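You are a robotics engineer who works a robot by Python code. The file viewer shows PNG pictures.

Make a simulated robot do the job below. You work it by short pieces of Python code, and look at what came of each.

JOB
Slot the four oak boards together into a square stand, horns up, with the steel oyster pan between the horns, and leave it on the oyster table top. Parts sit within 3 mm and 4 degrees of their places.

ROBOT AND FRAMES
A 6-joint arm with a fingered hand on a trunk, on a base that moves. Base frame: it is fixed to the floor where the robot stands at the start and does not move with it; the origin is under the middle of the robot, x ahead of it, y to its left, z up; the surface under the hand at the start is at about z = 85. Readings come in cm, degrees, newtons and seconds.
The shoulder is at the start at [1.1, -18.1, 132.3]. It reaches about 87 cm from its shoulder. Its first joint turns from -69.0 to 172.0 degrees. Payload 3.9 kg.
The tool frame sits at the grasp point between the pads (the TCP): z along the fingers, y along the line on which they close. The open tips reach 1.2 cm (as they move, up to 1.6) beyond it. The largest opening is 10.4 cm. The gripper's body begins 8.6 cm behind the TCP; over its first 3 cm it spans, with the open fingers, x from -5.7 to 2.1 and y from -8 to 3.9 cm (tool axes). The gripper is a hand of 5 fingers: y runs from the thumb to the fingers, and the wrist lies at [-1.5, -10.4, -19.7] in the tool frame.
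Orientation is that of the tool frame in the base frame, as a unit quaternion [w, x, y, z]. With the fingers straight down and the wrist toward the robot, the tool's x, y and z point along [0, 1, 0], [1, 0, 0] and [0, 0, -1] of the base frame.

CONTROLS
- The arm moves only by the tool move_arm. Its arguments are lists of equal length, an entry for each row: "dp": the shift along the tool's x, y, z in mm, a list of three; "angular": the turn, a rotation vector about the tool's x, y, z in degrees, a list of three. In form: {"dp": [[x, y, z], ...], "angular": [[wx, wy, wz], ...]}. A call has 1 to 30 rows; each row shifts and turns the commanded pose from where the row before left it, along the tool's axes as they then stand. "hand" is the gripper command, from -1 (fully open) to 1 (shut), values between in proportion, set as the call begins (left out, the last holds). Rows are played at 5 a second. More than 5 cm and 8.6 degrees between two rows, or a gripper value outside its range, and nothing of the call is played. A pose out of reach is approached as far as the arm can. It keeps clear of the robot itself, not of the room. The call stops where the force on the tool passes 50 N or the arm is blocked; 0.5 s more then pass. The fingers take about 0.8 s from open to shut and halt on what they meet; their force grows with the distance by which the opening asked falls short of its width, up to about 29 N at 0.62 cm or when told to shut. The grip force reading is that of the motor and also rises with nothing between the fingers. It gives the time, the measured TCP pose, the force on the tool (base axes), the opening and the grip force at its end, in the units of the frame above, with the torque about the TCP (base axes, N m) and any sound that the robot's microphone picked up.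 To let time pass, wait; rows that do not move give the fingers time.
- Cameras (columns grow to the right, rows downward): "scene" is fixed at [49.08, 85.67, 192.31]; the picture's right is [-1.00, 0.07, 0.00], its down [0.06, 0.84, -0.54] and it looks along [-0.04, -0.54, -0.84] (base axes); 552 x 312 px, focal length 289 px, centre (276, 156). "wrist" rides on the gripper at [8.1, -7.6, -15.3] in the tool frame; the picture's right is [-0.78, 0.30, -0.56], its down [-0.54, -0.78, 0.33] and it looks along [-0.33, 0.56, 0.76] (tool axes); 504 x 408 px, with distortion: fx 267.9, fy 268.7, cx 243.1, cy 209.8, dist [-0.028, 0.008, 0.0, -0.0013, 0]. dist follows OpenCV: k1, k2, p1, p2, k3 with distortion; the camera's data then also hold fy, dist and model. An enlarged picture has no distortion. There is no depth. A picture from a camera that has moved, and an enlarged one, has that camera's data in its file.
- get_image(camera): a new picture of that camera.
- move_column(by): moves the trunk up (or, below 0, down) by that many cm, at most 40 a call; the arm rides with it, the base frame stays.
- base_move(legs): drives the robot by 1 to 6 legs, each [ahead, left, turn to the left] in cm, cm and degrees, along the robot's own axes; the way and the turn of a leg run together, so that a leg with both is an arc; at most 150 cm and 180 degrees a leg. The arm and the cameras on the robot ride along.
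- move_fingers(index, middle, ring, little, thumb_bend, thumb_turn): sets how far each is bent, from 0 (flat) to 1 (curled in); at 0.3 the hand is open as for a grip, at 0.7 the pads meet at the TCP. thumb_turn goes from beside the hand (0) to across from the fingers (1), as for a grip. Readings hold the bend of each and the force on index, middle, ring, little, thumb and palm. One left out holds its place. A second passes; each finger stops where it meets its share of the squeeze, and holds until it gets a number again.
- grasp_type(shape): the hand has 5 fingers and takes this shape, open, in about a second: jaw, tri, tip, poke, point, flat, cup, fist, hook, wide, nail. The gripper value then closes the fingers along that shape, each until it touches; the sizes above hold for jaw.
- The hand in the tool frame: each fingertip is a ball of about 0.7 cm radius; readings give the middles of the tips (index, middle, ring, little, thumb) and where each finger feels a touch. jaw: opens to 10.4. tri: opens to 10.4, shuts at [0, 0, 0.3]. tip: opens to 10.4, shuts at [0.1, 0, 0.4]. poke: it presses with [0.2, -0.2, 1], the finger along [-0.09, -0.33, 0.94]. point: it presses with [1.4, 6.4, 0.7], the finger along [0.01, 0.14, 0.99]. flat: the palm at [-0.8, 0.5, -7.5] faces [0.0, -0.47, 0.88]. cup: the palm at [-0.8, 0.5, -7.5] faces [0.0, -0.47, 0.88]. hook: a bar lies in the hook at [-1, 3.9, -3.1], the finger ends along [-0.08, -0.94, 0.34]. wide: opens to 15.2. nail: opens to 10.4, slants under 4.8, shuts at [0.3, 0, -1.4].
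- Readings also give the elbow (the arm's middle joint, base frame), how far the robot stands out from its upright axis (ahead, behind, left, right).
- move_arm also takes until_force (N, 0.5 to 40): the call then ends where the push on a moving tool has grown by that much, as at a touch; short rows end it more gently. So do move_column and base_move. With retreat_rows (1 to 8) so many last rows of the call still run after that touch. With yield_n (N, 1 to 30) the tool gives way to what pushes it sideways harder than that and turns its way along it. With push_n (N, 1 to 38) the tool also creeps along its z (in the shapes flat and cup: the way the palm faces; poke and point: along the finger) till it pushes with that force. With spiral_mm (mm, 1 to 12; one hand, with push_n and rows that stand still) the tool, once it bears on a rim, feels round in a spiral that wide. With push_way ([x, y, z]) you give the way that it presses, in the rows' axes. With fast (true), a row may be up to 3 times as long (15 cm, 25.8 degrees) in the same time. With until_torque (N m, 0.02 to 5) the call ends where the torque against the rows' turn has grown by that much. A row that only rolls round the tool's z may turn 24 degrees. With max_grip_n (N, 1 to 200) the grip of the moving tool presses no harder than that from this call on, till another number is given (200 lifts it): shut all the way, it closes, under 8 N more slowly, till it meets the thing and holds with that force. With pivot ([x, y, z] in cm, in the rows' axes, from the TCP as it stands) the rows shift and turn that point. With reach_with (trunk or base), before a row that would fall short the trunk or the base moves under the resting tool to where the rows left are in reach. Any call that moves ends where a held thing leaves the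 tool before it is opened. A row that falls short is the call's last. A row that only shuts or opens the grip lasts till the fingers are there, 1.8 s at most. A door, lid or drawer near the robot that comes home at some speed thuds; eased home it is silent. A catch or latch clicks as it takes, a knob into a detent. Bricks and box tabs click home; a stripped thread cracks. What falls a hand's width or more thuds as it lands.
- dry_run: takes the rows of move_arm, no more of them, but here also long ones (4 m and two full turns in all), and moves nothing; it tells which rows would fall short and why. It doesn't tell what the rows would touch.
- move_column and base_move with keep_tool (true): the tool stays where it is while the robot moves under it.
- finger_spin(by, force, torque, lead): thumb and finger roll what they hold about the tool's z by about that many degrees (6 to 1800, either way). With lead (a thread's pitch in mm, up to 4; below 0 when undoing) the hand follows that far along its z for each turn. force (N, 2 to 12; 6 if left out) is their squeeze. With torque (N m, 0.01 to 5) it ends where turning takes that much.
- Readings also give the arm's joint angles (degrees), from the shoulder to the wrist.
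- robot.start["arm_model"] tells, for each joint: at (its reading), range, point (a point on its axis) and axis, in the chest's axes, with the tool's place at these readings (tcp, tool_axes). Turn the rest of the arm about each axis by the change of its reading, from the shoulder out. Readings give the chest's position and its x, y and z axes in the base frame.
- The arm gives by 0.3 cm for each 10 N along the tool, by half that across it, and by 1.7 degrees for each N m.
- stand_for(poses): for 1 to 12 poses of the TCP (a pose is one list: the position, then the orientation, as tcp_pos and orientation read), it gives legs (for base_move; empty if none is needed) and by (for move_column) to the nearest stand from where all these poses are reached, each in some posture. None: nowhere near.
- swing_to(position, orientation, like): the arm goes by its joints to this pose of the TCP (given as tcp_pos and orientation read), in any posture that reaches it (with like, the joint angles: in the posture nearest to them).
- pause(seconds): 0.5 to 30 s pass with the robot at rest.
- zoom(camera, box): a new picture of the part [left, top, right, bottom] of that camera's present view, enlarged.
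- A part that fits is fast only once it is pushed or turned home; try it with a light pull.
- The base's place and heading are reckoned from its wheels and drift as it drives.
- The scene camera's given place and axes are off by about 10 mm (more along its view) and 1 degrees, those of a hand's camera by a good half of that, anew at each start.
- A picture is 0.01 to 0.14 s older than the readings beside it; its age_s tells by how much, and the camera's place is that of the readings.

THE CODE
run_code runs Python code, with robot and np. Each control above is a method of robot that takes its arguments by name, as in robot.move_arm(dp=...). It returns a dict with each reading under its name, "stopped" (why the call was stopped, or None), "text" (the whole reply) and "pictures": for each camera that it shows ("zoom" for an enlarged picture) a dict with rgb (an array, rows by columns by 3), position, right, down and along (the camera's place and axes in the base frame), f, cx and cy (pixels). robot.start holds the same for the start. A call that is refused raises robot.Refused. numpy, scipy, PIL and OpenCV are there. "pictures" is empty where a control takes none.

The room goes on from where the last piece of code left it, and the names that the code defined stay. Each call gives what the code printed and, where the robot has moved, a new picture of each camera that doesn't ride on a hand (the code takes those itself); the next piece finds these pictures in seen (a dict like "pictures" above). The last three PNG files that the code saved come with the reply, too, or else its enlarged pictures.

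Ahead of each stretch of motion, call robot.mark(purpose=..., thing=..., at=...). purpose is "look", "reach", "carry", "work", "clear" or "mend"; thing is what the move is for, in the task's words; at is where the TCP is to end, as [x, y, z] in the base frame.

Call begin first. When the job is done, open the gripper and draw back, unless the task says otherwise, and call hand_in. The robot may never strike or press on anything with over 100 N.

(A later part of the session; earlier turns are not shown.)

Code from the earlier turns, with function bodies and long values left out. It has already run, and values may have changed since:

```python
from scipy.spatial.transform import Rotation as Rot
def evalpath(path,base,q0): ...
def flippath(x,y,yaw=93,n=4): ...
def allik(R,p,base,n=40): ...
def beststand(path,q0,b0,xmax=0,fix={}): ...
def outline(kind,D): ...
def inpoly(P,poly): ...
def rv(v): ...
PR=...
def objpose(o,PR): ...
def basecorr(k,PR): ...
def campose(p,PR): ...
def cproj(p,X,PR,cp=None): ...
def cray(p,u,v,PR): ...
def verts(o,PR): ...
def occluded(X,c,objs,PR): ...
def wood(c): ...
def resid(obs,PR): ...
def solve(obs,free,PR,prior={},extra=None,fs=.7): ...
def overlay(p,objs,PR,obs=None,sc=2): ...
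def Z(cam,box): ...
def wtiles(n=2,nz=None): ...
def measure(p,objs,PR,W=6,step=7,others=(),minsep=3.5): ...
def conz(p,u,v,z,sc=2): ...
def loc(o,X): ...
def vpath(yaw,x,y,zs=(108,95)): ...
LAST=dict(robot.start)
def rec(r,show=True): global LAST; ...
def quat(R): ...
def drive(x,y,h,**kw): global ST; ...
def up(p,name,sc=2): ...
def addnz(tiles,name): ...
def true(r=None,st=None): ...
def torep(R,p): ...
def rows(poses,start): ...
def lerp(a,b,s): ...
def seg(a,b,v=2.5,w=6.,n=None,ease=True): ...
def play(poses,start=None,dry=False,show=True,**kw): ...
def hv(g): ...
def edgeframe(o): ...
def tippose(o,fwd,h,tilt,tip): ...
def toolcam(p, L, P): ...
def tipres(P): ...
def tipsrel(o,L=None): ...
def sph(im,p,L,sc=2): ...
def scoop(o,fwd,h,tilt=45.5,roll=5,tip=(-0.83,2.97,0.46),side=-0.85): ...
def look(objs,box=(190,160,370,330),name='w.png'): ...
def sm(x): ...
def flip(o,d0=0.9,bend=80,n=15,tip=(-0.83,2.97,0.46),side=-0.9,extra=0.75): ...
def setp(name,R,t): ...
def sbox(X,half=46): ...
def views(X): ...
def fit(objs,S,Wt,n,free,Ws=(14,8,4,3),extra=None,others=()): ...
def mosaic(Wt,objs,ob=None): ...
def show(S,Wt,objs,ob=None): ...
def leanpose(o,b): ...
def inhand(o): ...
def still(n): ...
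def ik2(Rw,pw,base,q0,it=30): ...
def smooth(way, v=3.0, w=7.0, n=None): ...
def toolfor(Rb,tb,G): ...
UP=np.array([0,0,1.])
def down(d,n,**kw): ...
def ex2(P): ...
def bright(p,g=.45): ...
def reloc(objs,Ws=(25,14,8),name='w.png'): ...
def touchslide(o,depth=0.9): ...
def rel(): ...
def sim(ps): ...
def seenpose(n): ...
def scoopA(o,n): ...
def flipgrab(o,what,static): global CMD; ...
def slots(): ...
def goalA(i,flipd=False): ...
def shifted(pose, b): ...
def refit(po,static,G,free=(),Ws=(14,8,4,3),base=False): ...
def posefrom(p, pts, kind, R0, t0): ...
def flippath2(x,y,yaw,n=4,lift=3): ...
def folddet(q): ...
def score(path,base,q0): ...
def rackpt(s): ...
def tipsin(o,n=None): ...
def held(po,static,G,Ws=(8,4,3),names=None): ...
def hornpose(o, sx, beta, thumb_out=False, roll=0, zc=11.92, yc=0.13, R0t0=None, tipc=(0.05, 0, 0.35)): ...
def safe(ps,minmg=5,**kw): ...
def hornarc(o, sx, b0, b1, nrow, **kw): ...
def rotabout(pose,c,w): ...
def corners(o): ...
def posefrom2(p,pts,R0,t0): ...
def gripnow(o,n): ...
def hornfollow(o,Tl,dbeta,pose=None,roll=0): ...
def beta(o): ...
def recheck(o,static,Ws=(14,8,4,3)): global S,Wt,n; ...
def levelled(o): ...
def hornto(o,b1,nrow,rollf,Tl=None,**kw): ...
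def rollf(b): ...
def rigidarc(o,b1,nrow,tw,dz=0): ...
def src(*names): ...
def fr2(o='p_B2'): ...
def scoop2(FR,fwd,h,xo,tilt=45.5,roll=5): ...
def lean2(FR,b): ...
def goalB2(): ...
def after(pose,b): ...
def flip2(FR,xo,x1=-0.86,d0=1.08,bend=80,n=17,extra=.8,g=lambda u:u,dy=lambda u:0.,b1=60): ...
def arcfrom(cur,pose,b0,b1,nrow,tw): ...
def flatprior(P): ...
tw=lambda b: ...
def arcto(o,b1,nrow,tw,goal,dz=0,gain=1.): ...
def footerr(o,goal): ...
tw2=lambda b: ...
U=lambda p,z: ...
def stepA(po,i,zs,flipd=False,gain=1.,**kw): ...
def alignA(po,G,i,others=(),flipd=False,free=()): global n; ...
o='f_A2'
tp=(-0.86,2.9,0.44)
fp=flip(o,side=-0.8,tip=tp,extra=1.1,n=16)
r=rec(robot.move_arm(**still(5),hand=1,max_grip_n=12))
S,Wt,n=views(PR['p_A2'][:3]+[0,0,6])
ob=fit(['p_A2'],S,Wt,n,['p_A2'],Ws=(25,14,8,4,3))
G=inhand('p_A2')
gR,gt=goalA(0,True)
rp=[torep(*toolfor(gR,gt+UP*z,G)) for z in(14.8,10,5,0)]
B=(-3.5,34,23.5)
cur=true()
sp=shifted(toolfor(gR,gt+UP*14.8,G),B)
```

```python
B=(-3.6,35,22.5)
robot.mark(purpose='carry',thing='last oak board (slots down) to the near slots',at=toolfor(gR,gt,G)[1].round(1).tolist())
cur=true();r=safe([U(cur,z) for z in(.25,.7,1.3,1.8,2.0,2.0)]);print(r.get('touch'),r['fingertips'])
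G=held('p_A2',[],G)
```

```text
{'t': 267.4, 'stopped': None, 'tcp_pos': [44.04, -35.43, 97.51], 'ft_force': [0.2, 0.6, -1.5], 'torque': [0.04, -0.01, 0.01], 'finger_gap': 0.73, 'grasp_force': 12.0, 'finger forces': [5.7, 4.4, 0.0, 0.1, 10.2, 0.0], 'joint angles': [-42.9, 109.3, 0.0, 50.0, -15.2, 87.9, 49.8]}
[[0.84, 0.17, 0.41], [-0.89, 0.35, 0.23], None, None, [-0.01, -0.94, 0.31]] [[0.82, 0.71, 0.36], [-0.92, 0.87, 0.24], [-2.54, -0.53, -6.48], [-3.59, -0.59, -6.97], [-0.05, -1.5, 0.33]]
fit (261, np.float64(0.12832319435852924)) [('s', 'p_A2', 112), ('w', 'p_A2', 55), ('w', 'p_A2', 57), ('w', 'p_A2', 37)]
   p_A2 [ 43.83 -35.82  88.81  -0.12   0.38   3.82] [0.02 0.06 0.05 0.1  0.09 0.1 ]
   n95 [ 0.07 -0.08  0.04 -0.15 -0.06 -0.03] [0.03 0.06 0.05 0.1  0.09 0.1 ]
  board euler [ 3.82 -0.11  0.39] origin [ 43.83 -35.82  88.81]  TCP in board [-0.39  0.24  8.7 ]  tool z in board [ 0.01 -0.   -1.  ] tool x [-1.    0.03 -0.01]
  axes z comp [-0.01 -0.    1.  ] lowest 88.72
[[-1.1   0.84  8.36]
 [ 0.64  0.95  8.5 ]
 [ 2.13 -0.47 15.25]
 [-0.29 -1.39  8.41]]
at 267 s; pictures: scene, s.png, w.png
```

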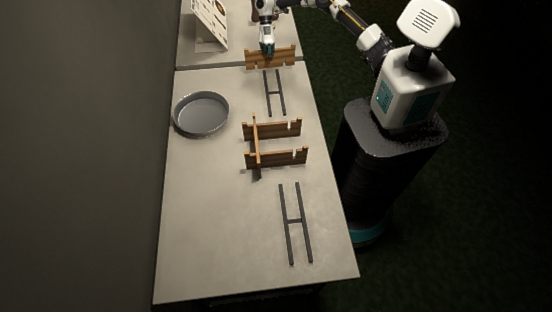

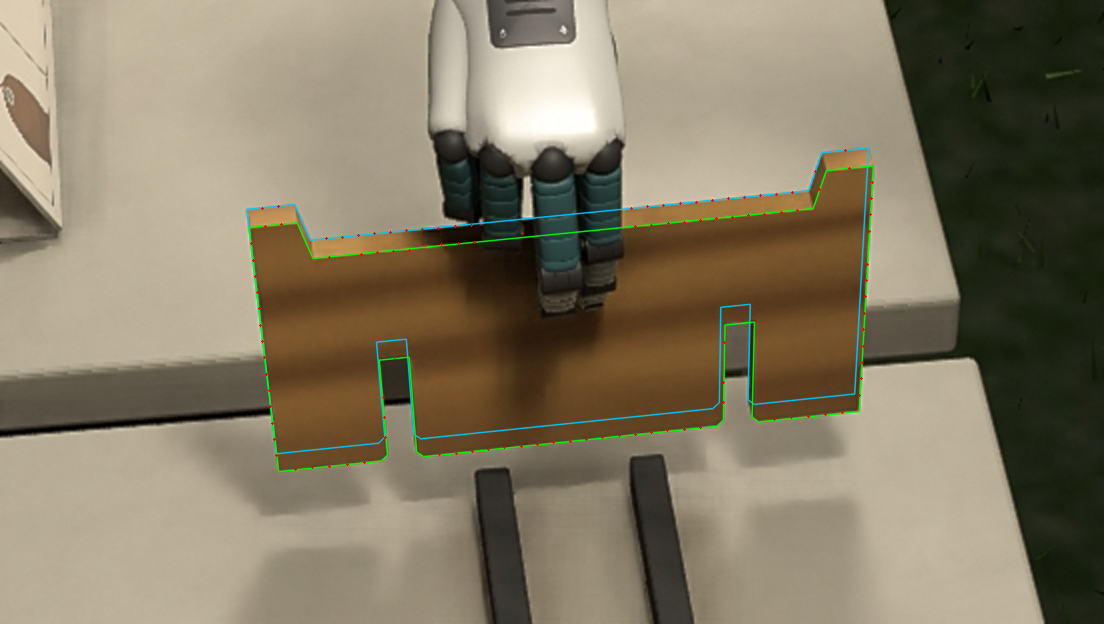

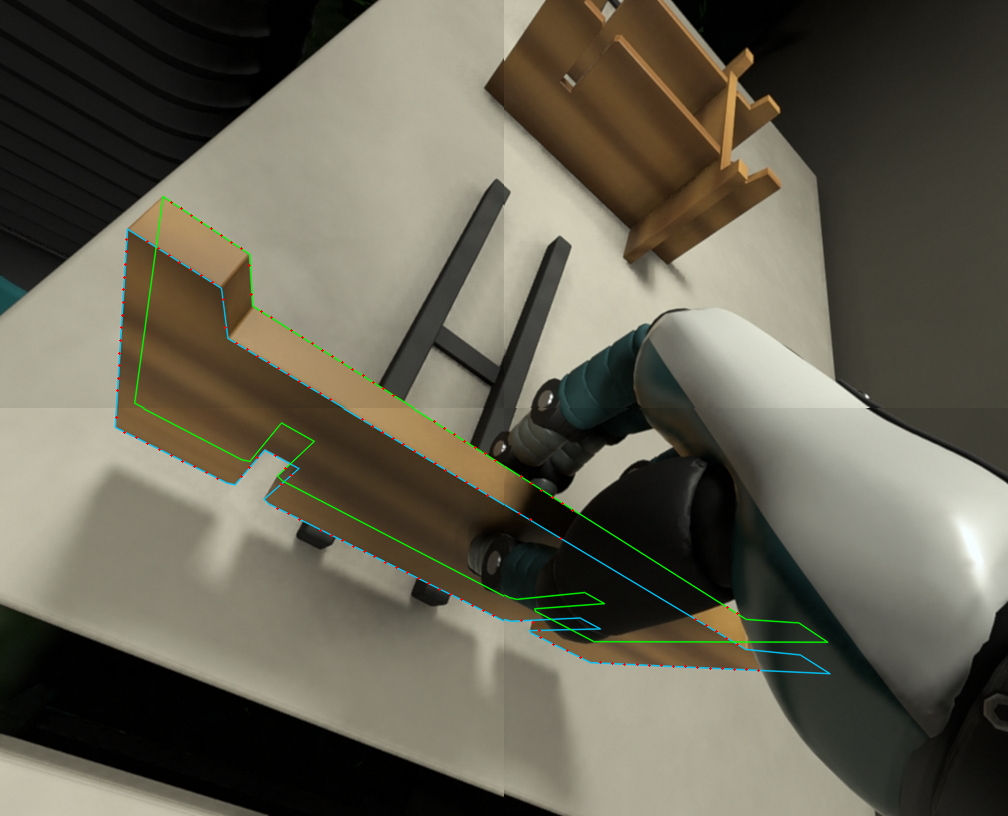

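```python
cur=true();sp=shifted(toolfor(gR,gt+UP*14.8,G),B)
tr=smooth([cur,(lerp(cur,sp,.05)[0],cur[1]+[-.3,2.5,4.5]),(lerp(cur,sp,.42)[0],np.array([40.5,-22.5,107.])),sp],v=2.6,w=5.5);print(len(tr))
r=safe(tr);print(r.get('touch'),r['fingertips'])
G=held('p_A2',['s_B1','s_B2','s_A1'],G,Ws=(14,8,4,3))
```

```text
21
{'t': 272.5, 'stopped': None, 'tcp_pos': [33.69, -14.33, 108.68], 'ft_force': [-1.0, -0.3, -2.9], 'torque': [-0.03, -0.03, -0.04], 'finger_gap': 0.62, 'grasp_force': 11.8, 'finger forces': [7.0, 3.5, 0.1, 0.0, 10.6, 0.0], 'joint angles': [-17.7, 130.1, 0.0, 98.2, -35.5, 96.9, 24.9]}
[[0.82, 0.18, 0.4], [-0.9, 0.32, 0.39], None, None, [0.11, -0.99, 0.28]] [[0.99, 0.56, 0.47], [-0.84, 0.79, 0.47], [-2.54, -0.53, -6.48], [-3.59, -0.59, -6.97], [0.18, -1.52, 0.36]]
fit (271, np.float64(0.270019185373301)) [('s', 'p_A2', 54), ('w', 'p_A2', 60), ('w', 'p_A2', 55), ('w', 'p_A2', 33), ('w', 's_B1', 36), ('w', 's_B2', 33)]
   p_A2 [ 33.62 -14.75  99.97  -1.73   1.64  82.55] [0.02 0.05 0.06 0.08 0.11 0.06]
   n96 [ 0.05 -0.01  0.12  0.01 -0.01 -0.06] [0.03 0.05 0.06 0.06 0.08 0.05]
  board euler [82.57 -0.2   2.17] origin [ 33.62 -14.75  99.97]  TCP in board [-0.14  0.5   8.71]  tool z in board [ 0.05  0.01 -1.  ] tool x [-1.    0.05 -0.05]
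  axes z comp [-0.04 -0.    1.  ] lowest 99.47
[[-1.07  1.06  8.32]
 [ 0.76  1.2   8.42]
 [ 2.02 -0.26 15.44]
 [-0.37 -1.06  8.45]]
at 273 s; pictures: scene, s.png, w.png
```

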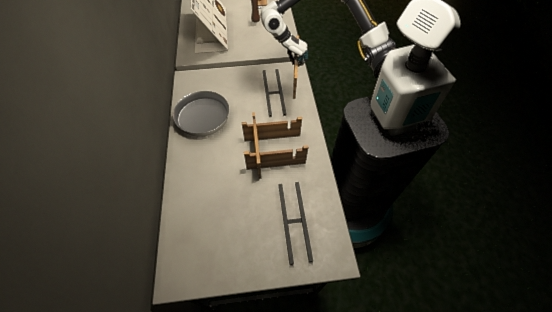

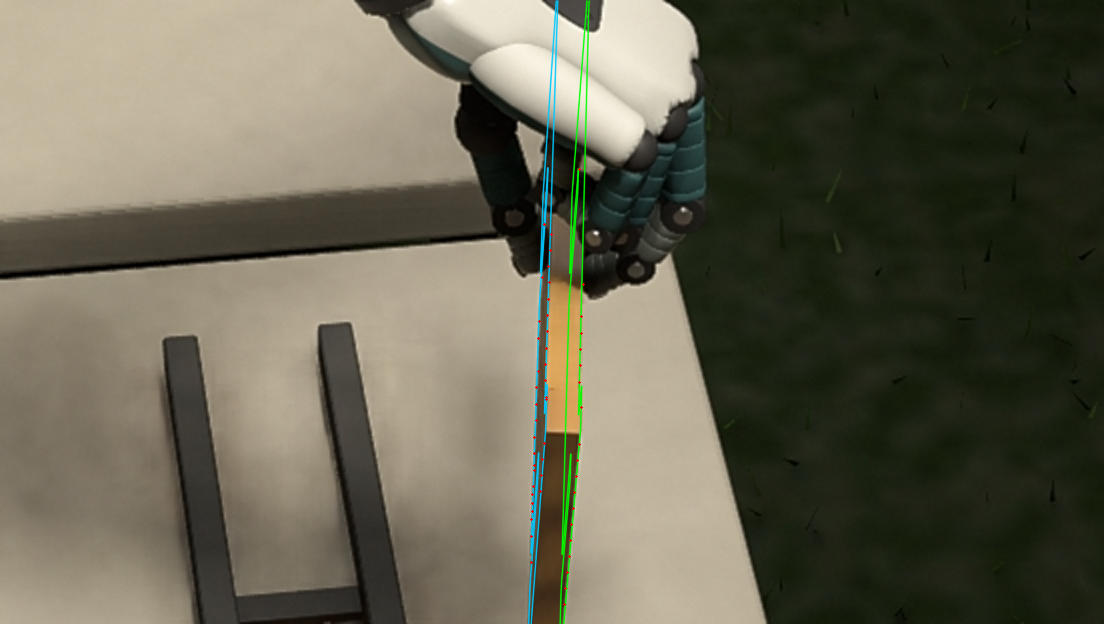

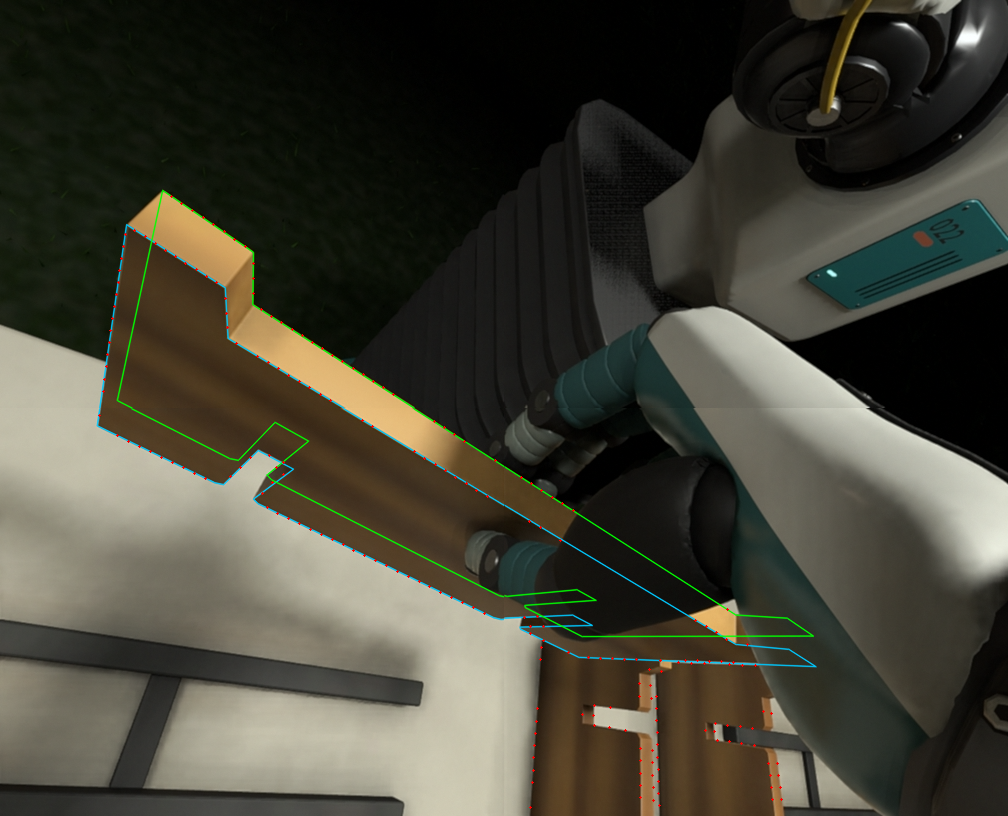

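```python
r=drive(*B);print(r.get('touch'),r['fingertips'])
C=np.array([45.45,15.65,85.])
G,ob,n=refit('p_A2',['s_B1','s_B2','s_A1'],G,Ws=(20,14,8,4,3),base=True)
R,t=objpose('p_A2',PR);print(gR.T@(t-gt))
```

```text
{'t': 274.9, 'stopped': None, 'tcp_pos': [38.6, 14.86, 108.61], 'ft_force': [0.1, -0.4, -3.1], 'torque': [0.01, 0.0, 0.03], 'finger_gap': 0.45, 'grasp_force': 12.4, 'finger forces': [6.8, 3.7, 0.0, 0.0, 10.5, 0.1], 'joint angles': [-17.8, 130.1, 0.0, 98.1, -35.5, 96.9, 24.8]}
base [-3.64, 34.78, 22.7]
[[0.73, 0.21, 0.33], [-0.9, 0.24, 0.45], None, None, [0.06, -0.96, 0.29]] [[0.78, 0.67, 0.38], [-0.84, 0.79, 0.47], [-2.54, -0.53, -6.48], [-3.59, -0.59, -6.97], [0.18, -1.52, 0.36]]
fit (1053, np.float64(0.19461581110960058)) [('s', 'p_A2', 55), ('s', 's_B1', 37), ('s', 's_B2', 73), ('s', 's_A1', 47), ('s', 'p_A2', 67), ('s', 's_B2', 104), ('s', 's_A1', 45), ('s', 'p_A2', 69), ('s', 's_B1', 109), ('s', 's_B2', 91), ('s', 's_A1', 78), ('w', 'p_A2', 58), ('w', 'p_A2', 47), ('w', 's_B1', 54), ('w', 's_B2', 73), ('w', 's_A1', 3), ('w', 'p_A2', 43)]
   p_A2 [38.66 14.83 99.86 -1.98 -0.05 91.21] [0.01 0.01 0.03 0.07 0.09 0.06]
   b14 [-0.42 -0.11 -0.03] [0.08 0.08 0.13]
   n97 [ 0.01 -0.04  0.14 -0.1  -0.07  0.02] [0.07 0.07 0.03 0.05 0.05 0.12]
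  board euler [91.23 -1.28  1.24] origin [38.66 14.83 99.86]  TCP in board [-0.26  0.29  8.75]  tool z in board [ 0.04  0.03 -1.  ] tool x [-1.    0.   -0.04]
[-0.53 -0.67 14.83]
at 275 s; pictures: scene, s.png, w.png
```

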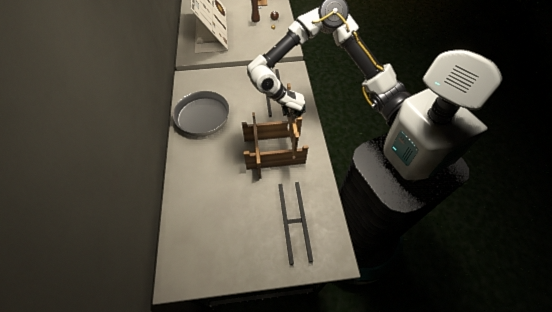

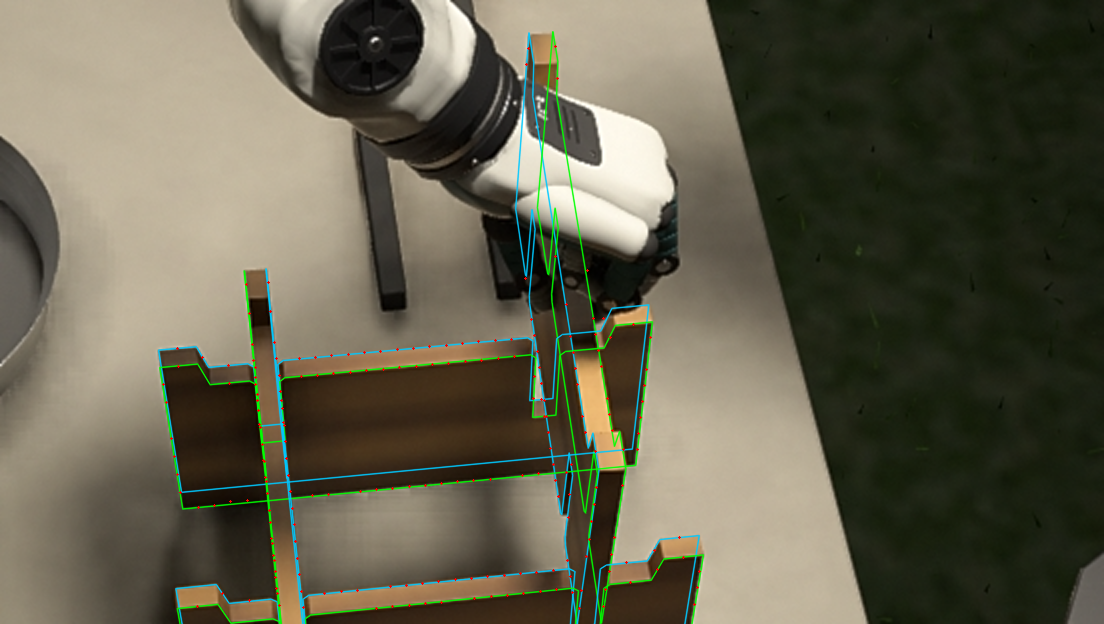

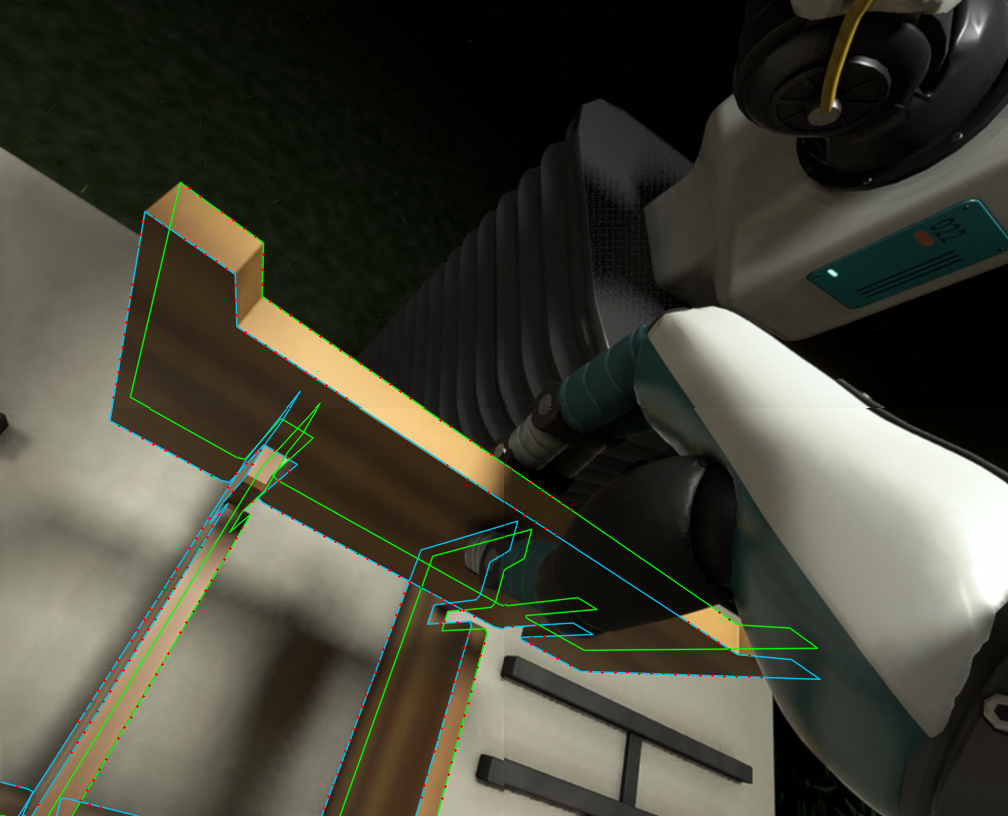

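```python
r=stepA('p_A2',0,[14.5,13.8,13.0,12.3,12.0,12.0],flipd=True);print(r.get('touch'))
G=alignA('p_A2',G,0,others=['s_A1'],flipd=True)
```

```text
{'t': 276.3, 'stopped': None, 'tcp_pos': [38.05, 15.35, 105.73], 'ft_force': [0.5, 0.1, -2.2], 'torque': [0.02, 0.01, 0.0], 'finger_gap': 0.59, 'grasp_force': 12.3, 'finger forces': [6.7, 4.0, 0.1, 0.0, 10.6, 0.0], 'joint angles': [-21.2, 129.2, 0.0, 99.5, -36.3, 93.5, 23.1]}
[[0.66, 0.12, 0.42], [-0.89, 0.31, 0.44], None, None, [0.05, -1.05, 0.31]]
fit (842, np.float64(0.19680276729471657)) [('s', 'p_A2', 50), ('s', 's_B1', 86), ('s', 's_B2', 70), ('s', 's_A1', 73), ('s', 'p_A2', 78), ('s', 's_B1', 49), ('s', 's_B2', 97), ('s', 's_A1', 67), ('w', 'p_A2', 57), ('w', 'p_A2', 59), ('w', 's_B1', 52), ('w', 's_B2', 63), ('w', 'p_A2', 41)]
   p_A2 [38.26 15.38 97.03 -1.82 -1.13 94.76] [0.01 0.01 0.03 0.08 0.1  0.07]
   n98 [-0.08  0.02  0.14 -0.02  0.04 -0.1 ] [0.03 0.02 0.02 0.05 0.07 0.06]
  board euler [94.78 -1.84  0.51] origin [38.26 15.38 97.03]  TCP in board [-0.16  0.36  8.72]  tool z in board [ 0.05  0.05 -1.  ] tool x [-1.    0.04 -0.04]
along [0.04 0.03] across [-0.4   0.17] up [12.06 11.93] tilts [-0.51 -1.84]
at 276 s; pictures: scene, s.png, w.png
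```

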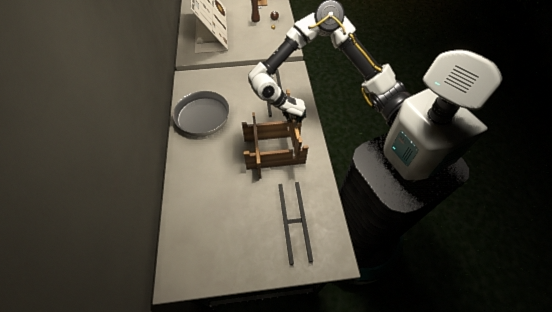

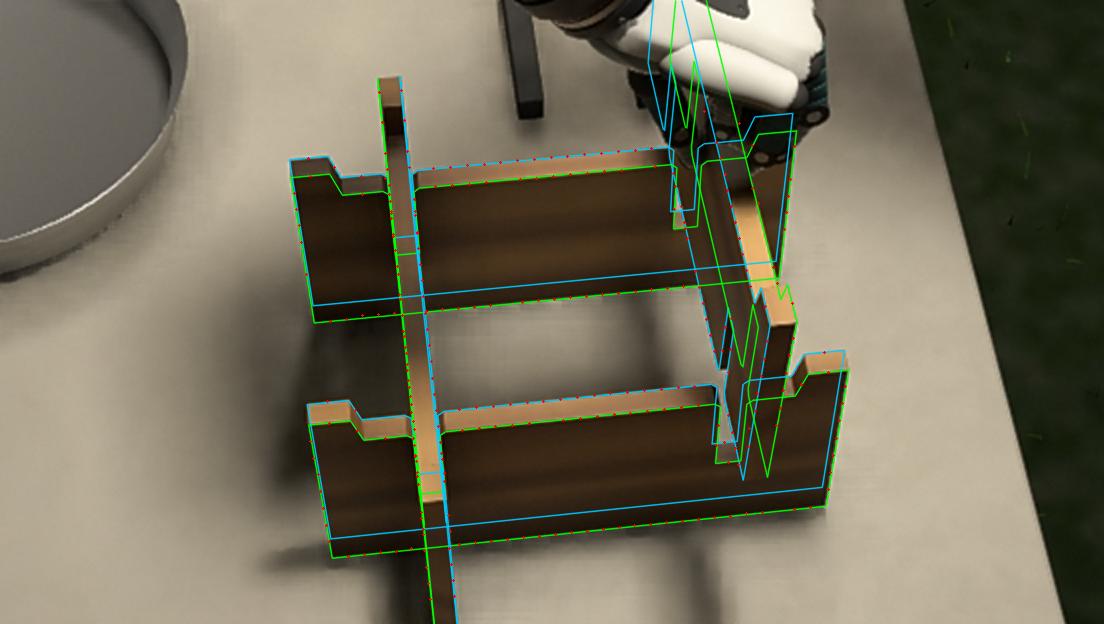

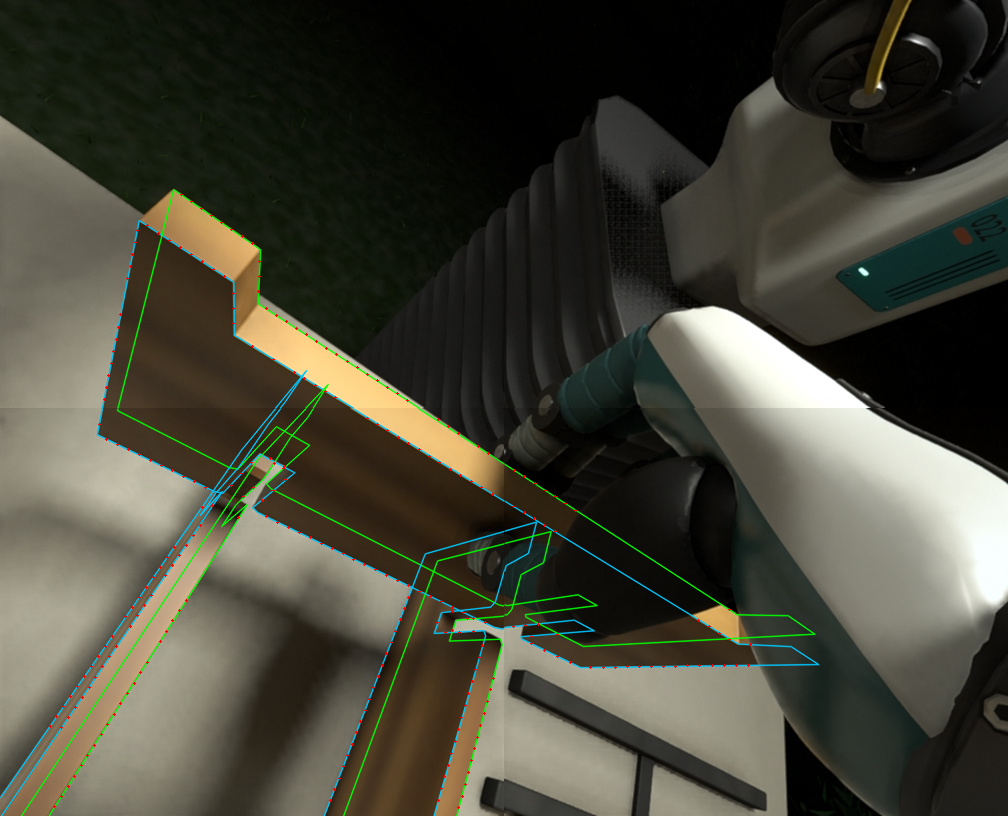

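```python
def stepB(po,i,zs,flipd=False,gy=1.,gp=1.,gt_=1.,**kw):
    R,t=objpose(po,PR);gR,gt=goalA(i,flipd);cur=true();c=t+R@[0,0,5.5]
    w=Rot.from_matrix(gR.T@R).as_rotvec(degrees=True);w=-gR@(w*[0,gp,gy])
    P=rotabout((R,t),c,w);e0=gR.T@(P[1]-gt);e1=gR.T@(c-gt);d=-gR@np.array([e0[0],e1[1],0])*gt_;out=[]
    for k,z in enumerate(zs):
        u=min(1,(k+1)/3);q=rotabout(cur,c,w*u);out.append((q[0],q[1]+d*u+UP*(gt[2]+z-t[2])))
    return safe(out,minmg=3,**kw)
robot.mark(purpose='work',thing='slot the last oak board onto the two standing boards',at=toolfor(gR,gt,G)[1].round(1).tolist())
r=stepB('p_A2',0,[11.9,11.7,11.3,10.8,10.3,9.8,9.3,8.8,8.3,7.8,7.3,6.9,6.5,6.3],flipd=True,gy=.75,until_force=3);print(r.get('touch'))
G=alignA('p_A2',G,0,others=['s_A1'],flipd=True,free=['s_B1','s_B2'])
```

```text
{'t': 279.7, 'stopped': None, 'tcp_pos': [37.89, 15.14, 100.14], 'ft_force': [-0.1, 0.6, -2.8], 'torque': [0.0, 0.02, 0.03], 'finger_gap': 0.66, 'grasp_force': 12.0, 'finger forces': [7.1, 4.0, 0.1, 0.0, 11.0, 0.1], 'joint angles': [-28.3, 126.9, 0.0, 100.1, -38.1, 86.0, 23.1]}
[[0.81, 0.15, 0.42], [-1.03, 0.26, 0.29], None, None, [-0.04, -0.98, 0.3]]
fit (833, np.float64(0.23436848738805605)) [('s', 'p_A2', 51), ('s', 's_B1', 81), ('s', 's_B2', 64), ('s', 's_A1', 68), ('s', 'p_A2', 67), ('s', 's_B1', 79), ('s', 's_B2', 80), ('s', 's_A1', 83), ('w', 'p_A2', 50), ('w', 's_B2', 6), ('w', 'p_A2', 57), ('w', 's_B1', 18), ('w', 's_B2', 62), ('w', 'p_A2', 34), ('w', 's_B1', 33)]
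   s_B2 [45.8   8.17  2.5 ] [0.02 0.01 0.08]
   s_B1 [45.13 23.13  2.67] [0.01 0.01 0.08]
   p_A2 [37.96 15.31 91.38 -0.83 -0.42 94.17] [0.01 0.02 0.03 0.09 0.11 0.08]
   n99 [ 0.04 -0.01  0.14 -0.19 -0.05 -0.01] [0.03 0.02 0.02 0.05 0.08 0.07]
  board euler [94.17 -0.77  0.29] origin [37.96 15.31 91.38]  TCP in board [-0.28  0.39  8.77]  tool z in board [ 0.05  0.04 -1.  ] tool x [-1.    0.06 -0.05]
along [ 0. -0.] across [-0.14  0.28] up [6.38 6.3 ] tilts [-0.29 -0.77]
at 280 s; pictures: scene, s.png, w.png
```

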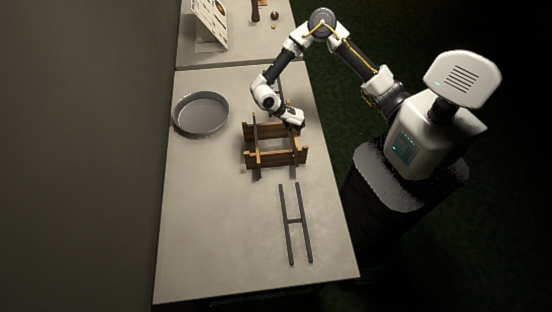

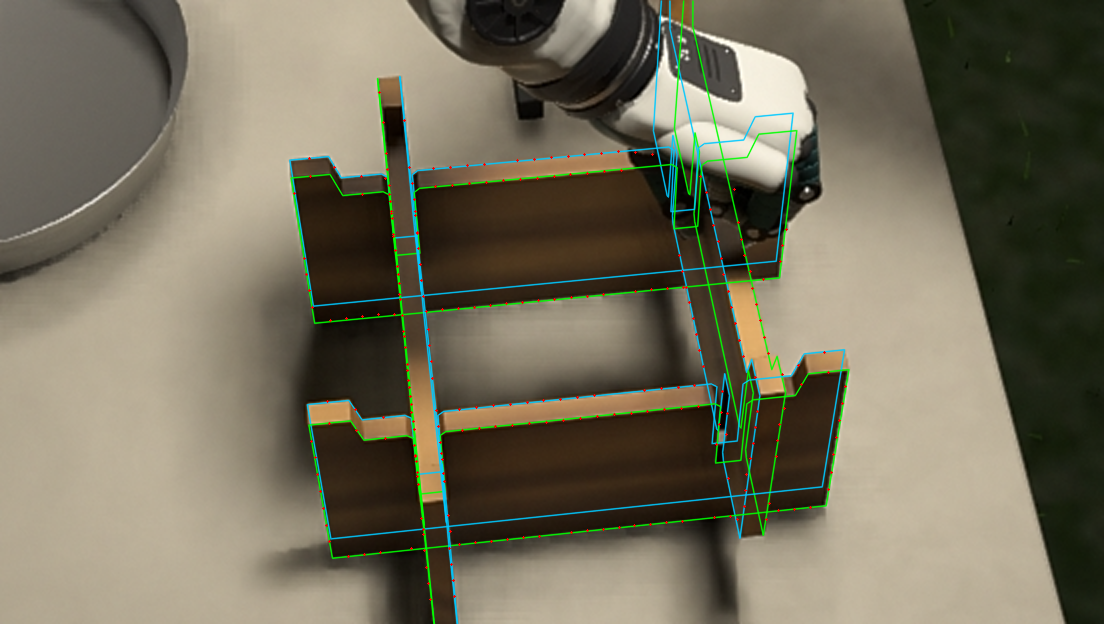

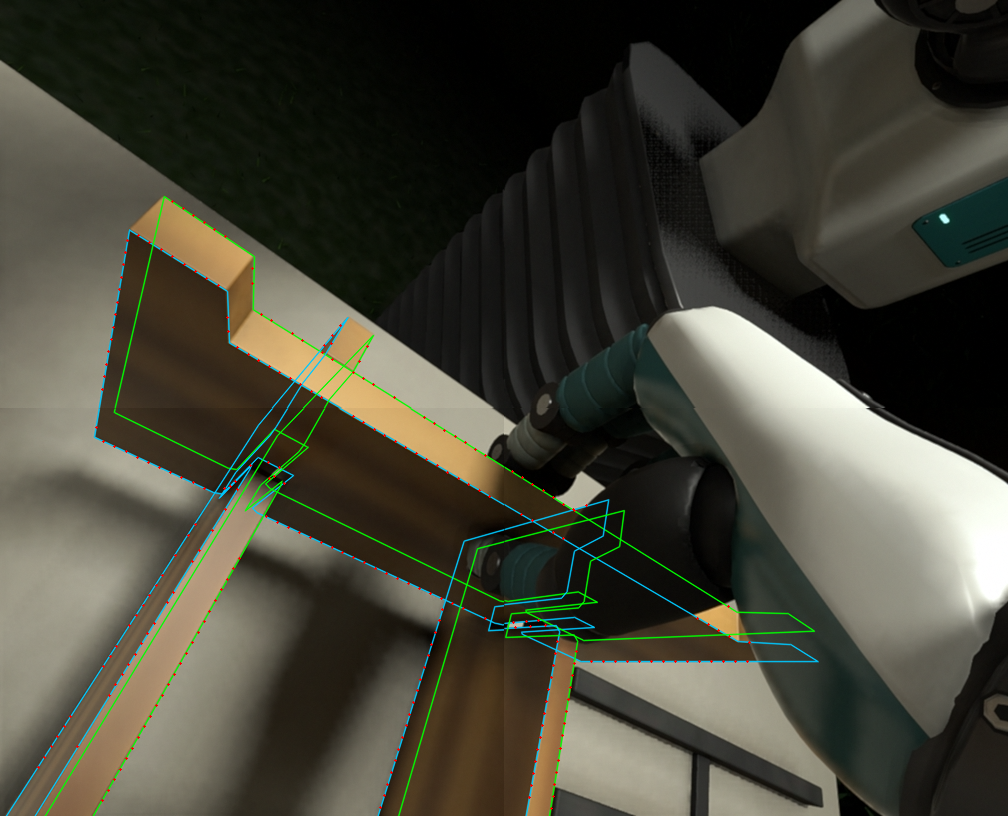

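```python
zs=[6.3,6.2,6.05,5.8,5.5,5.2,4.9,4.5,4.1,3.7,3.2,2.7,2.2,1.7,1.2,.8,.5,.25,.05,-.1,-.25,-.4]
r=stepB('p_A2',0,zs,flipd=True,gy=1.,gp=.7,until_force=6);print(r.get('touch'))
G=alignA('p_A2',G,0,others=['s_A1'],flipd=True,free=['s_B1','s_B2','s_A1']);rel()
```

```text
{'t': 281.7, 'stopped': "stopped in row 7: the force on the tool changed by as much as was asked; the commanded pose now lies on the row's line, as far along as the tool got", 'tcp_pos': [37.85, 15.19, 99.31], 'ft_force': [-0.2, 1.4, 0.4], 'torque': [0.03, 0.0, 0.0], 'finger_gap': 0.58, 'grasp_force': 12.5, 'finger forces': [6.6, 4.4, 0.0, 0.1, 11.2, 0.1], 'joint angles': [-29.4, 126.2, 0.0, 99.7, -37.9, 85.1, 23.8]}
[[0.85, 0.11, 0.29], [-0.99, 0.27, 0.36], None, None, [-0.01, -0.97, 0.27]]
fit (789, np.float64(0.19811240398660157)) [('s', 'p_A2', 53), ('s', 's_B1', 81), ('s', 's_B2', 64), ('s', 's_A1', 64), ('s', 'p_A2', 63), ('s', 's_B1', 78), ('s', 's_B2', 82), ('s', 's_A1', 69), ('w', 'p_A2', 33), ('w', 's_B2', 12), ('w', 'p_A2', 57), ('w', 's_B1', 17), ('w', 's_B2', 62), ('w', 'p_A2', 23), ('w', 's_B1', 31)]
   s_B2 [45.8   8.13  2.48] [0.02 0.01 0.07]
   s_B1 [45.14 23.08  2.71] [0.01 0.01 0.08]
   s_A1 [ 52.4   28.43 -87.37] [0.1  2.11 0.09]
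   p_A2 [37.91 15.22 90.6  -0.26  0.34 96.39] [0.02 0.02 0.04 0.11 0.14 0.08]
   n100 [ 0.03  0.08  0.15 -0.2  -0.09 -0.05] [0.04 0.02 0.03 0.05 0.08 0.07]
  board euler [96.39  0.07  0.37] origin [37.91 15.22 90.6 ]  TCP in board [-0.14  0.5   8.71]  tool z in board [ 0.06  0.03 -1.  ] tool x [-0.99  0.12 -0.05]
along [-0.02 -0.06] across [-0.46  0.56] up [5.62 5.52] tilts [-0.37  0.07]
B1 rel B2 [-0.01 14.97  0.  ] 0.23207992941136224
at 282 s; pictures: scene, s.png, w.png
```

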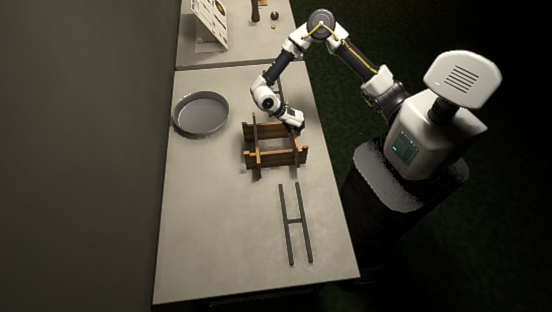

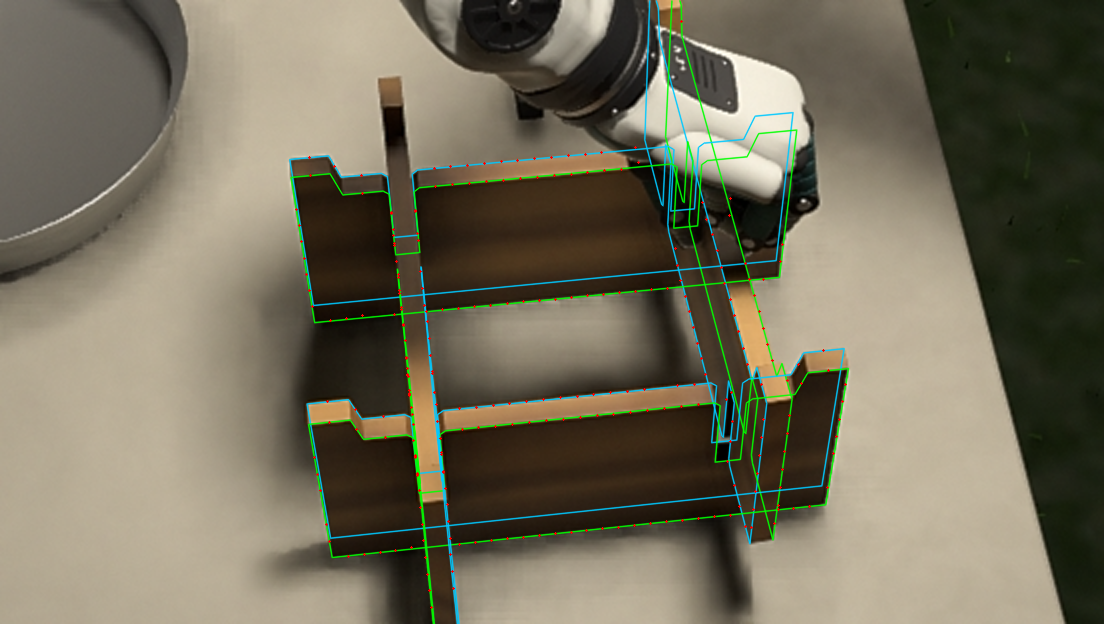

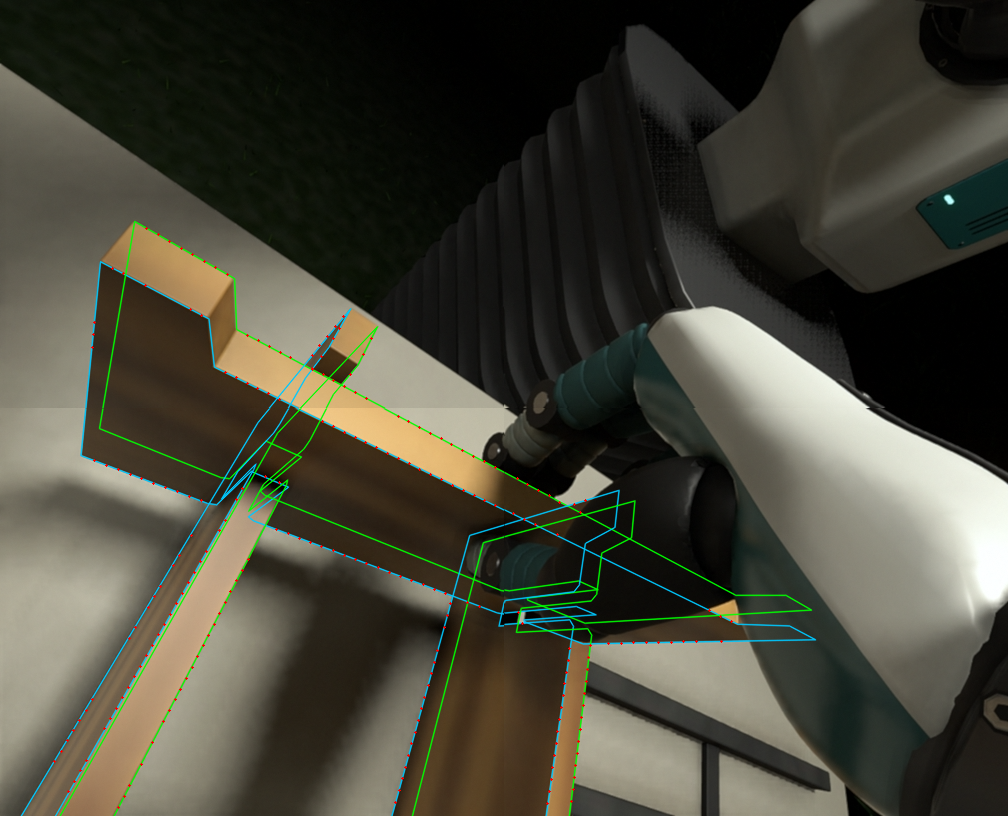

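```python
PR['s_A1']=np.array([53.0,15.97,-87.37]);print(LAST['fingertips'],LAST['bend'])
robot.mark(purpose='mend',thing='line the last oak board up with the slots',at=(true()[1]+UP*.3).round(1).tolist())
r=stepB('p_A2',0,[5.85,5.9,5.9,5.85],flipd=True,gy=1.,gp=.7);print(r.get('touch'),r['fingertips'],r['bend'])
G=alignA('p_A2',G,0,others=['s_A1'],flipd=True,free=['s_B1','s_B2'])
```

```text
[[0.96, 0.48, 0.25], [-0.94, 0.8, 0.41], [-2.54, -0.53, -6.48], [-3.59, -0.59, -6.97], [-0.04, -1.57, 0.25]] [0.7, 0.69, 1.0, 1.0, 0.64, 1.0]
{'t': 282.5, 'stopped': None, 'tcp_pos': [38.03, 15.19, 99.64], 'ft_force': [0.7, -0.8, -2.0], 'torque': [0.0, -0.01, 0.06], 'finger_gap': 0.54, 'grasp_force': 11.7, 'finger forces': [6.4, 3.9, 0.1, 0.1, 10.6, 0.0], 'joint angles': [-28.1, 124.3, 0.0, 99.7, -37.4, 85.2, 26.7]}
[[0.89, 0.11, 0.39], [-1.09, 0.26, 0.36], None, None, [0.09, -1.0, 0.32]] [[0.74, 0.66, 0.41], [-0.94, 0.8, 0.41], [-2.54, -0.53, -6.48], [-3.59, -0.59, -6.97], [-0.04, -1.57, 0.25]] [0.7, 0.69, 1.0, 1.0, 0.64, 1.0]
fit (808, np.float64(0.24848955513175008)) [('s', 'p_A2', 46), ('s', 's_B1', 77), ('s', 's_B2', 67), ('s', 's_A1', 73), ('s', 'p_A2', 54), ('s', 's_B1', 77), ('s', 's_B2', 81), ('s', 's_A1', 78), ('w', 'p_A2', 49), ('w', 's_B2', 8), ('w', 'p_A2', 63), ('w', 's_B1', 18), ('w', 's_B2', 60), ('w', 'p_A2', 25), ('w', 's_B1', 32)]
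   s_B2 [45.79  8.14  2.49] [0.02 0.01 0.07]
   s_B1 [45.14 23.12  2.72] [0.01 0.01 0.08]
   p_A2 [38.06 15.29 90.78 -0.58 -0.61 92.03] [0.01 0.02 0.04 0.09 0.1  0.07]
   n101 [-0.02 -0.01  0.04  0.04  0.04 -0.02] [0.04 0.02 0.03 0.05 0.08 0.07]
  board euler [92.04 -0.75 -0.  ] origin [38.06 15.29 90.78]  TCP in board [-0.19  0.33  8.86]  tool z in board [ 0.05  0.04 -1.  ] tool x [-0.99  0.11 -0.05]
along [0. 0.] across [ 0.04 -0.08] up [5.75 5.75] tilts [ 0.   -0.75]
at 283 s; pictures: scene, s.png, w.png
```

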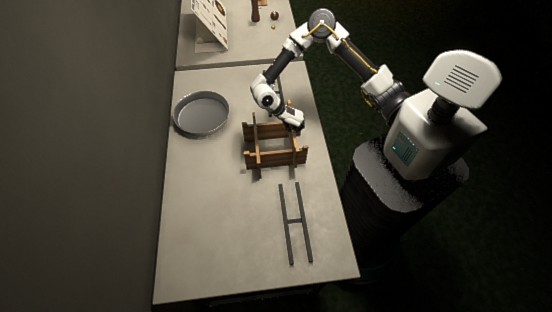

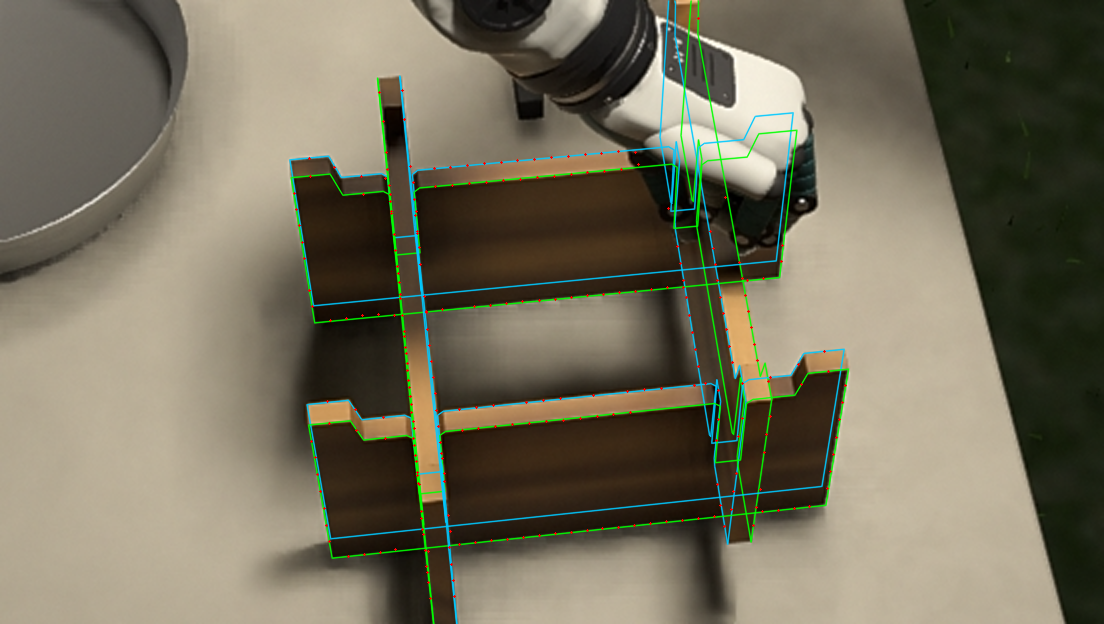

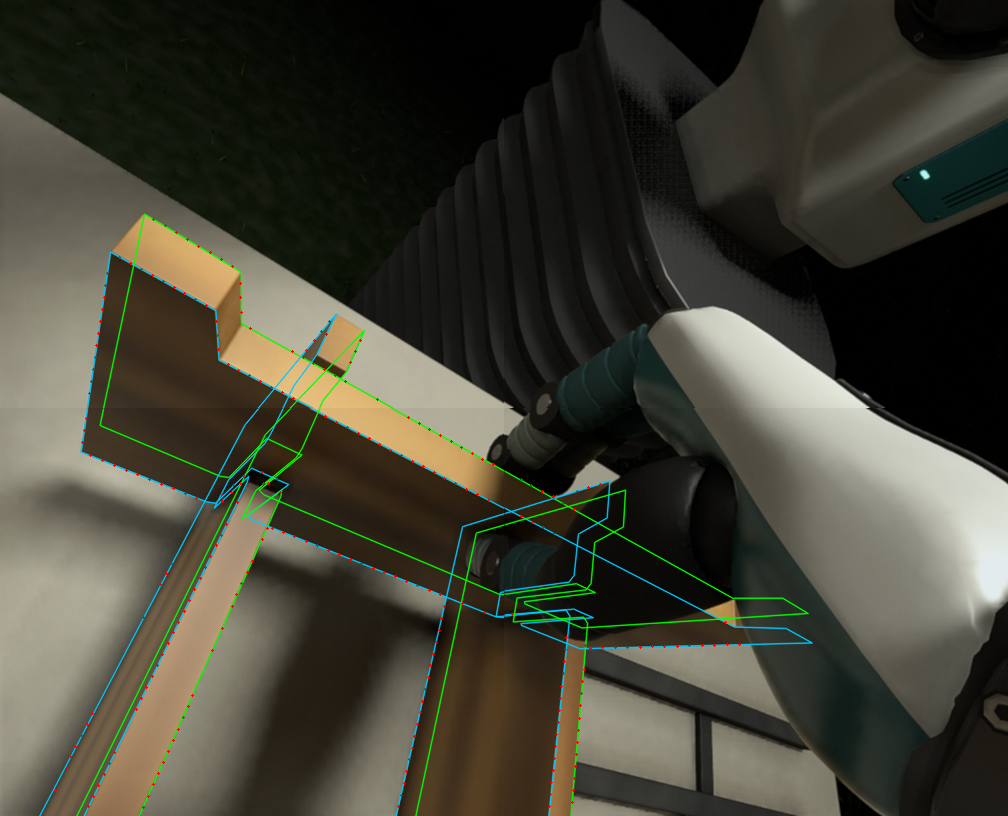

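```python
robot.mark(purpose='work',thing='slot the last oak board onto the two standing boards',at=(true()[1]-UP*5.75).round(1).tolist())
zs=[5.35,4.95,4.5,4.1,3.7,3.2,2.7,2.2,1.7,1.2,.8,.5,.25,.05,-.1,-.25,-.4]
r=stepB('p_A2',0,zs,flipd=True,gy=.5,gp=0,gt_=.5,until_force=6);print(r.get('touch'))
G=alignA('p_A2',G,0,others=['s_A1'],flipd=True,free=['s_B1','s_B2']);rel()
```

```text
{'t': 283.8, 'stopped': "stopped in row 4: the force on the tool changed by as much as was asked; the commanded pose now lies on the row's line, as far along as the tool got", 'tcp_pos': [37.84, 15.28, 98.91], 'ft_force': [0.7, 1.7, 0.8], 'torque': [0.0, 0.01, 0.06], 'finger_gap': 0.53, 'grasp_force': 12.1, 'finger forces': [7.0, 4.4, 0.1, 0.1, 11.3, 0.0], 'joint angles': [-29.3, 124.3, 0.0, 99.6, -37.5, 84.2, 26.4]}
[[0.82, 0.16, 0.44], [-0.99, 0.34, 0.4], None, None, [-0.03, -1.08, 0.3]]
fit (817, np.float64(0.3071914315224049)) [('s', 'p_A2', 48), ('s', 's_B1', 80), ('s', 's_B2', 63), ('s', 's_A1', 68), ('s', 'p_A2', 60), ('s', 's_B1', 80), ('s', 's_B2', 79), ('s', 's_A1', 76), ('w', 'p_A2', 47), ('w', 's_B2', 12), ('w', 'p_A2', 55), ('w', 's_B1', 18), ('w', 's_B2', 75), ('w', 'p_A2', 26), ('w', 's_B1', 30)]
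   s_B2 [45.77  8.1   2.83] [0.02 0.01 0.07]
   s_B1 [45.13 23.06  2.77] [0.01 0.01 0.08]
   p_A2 [38.01 15.14 90.12 -1.5   0.53 92.32] [0.01 0.02 0.04 0.09 0.1  0.07]
   n102 [-0.08 -0.04  0.09 -0.02  0.03  0.06] [0.03 0.02 0.02 0.04 0.08 0.06]
  board euler [92.33 -0.59  1.29] origin [38.01 15.14 90.12]  TCP in board [-0.14  0.49  8.8 ]  tool z in board [ 0.08  0.04 -1.  ] tool x [-0.99  0.12 -0.07]
along [-0.08 -0.08] across [ 0.02 -0.01] up [5.25 4.92] tilts [-1.29 -0.59]
B1 rel B2 [ 0.1  14.97  0.  ] -0.060324316105472064
at 284 s; pictures: scene, s.png, w.png
```

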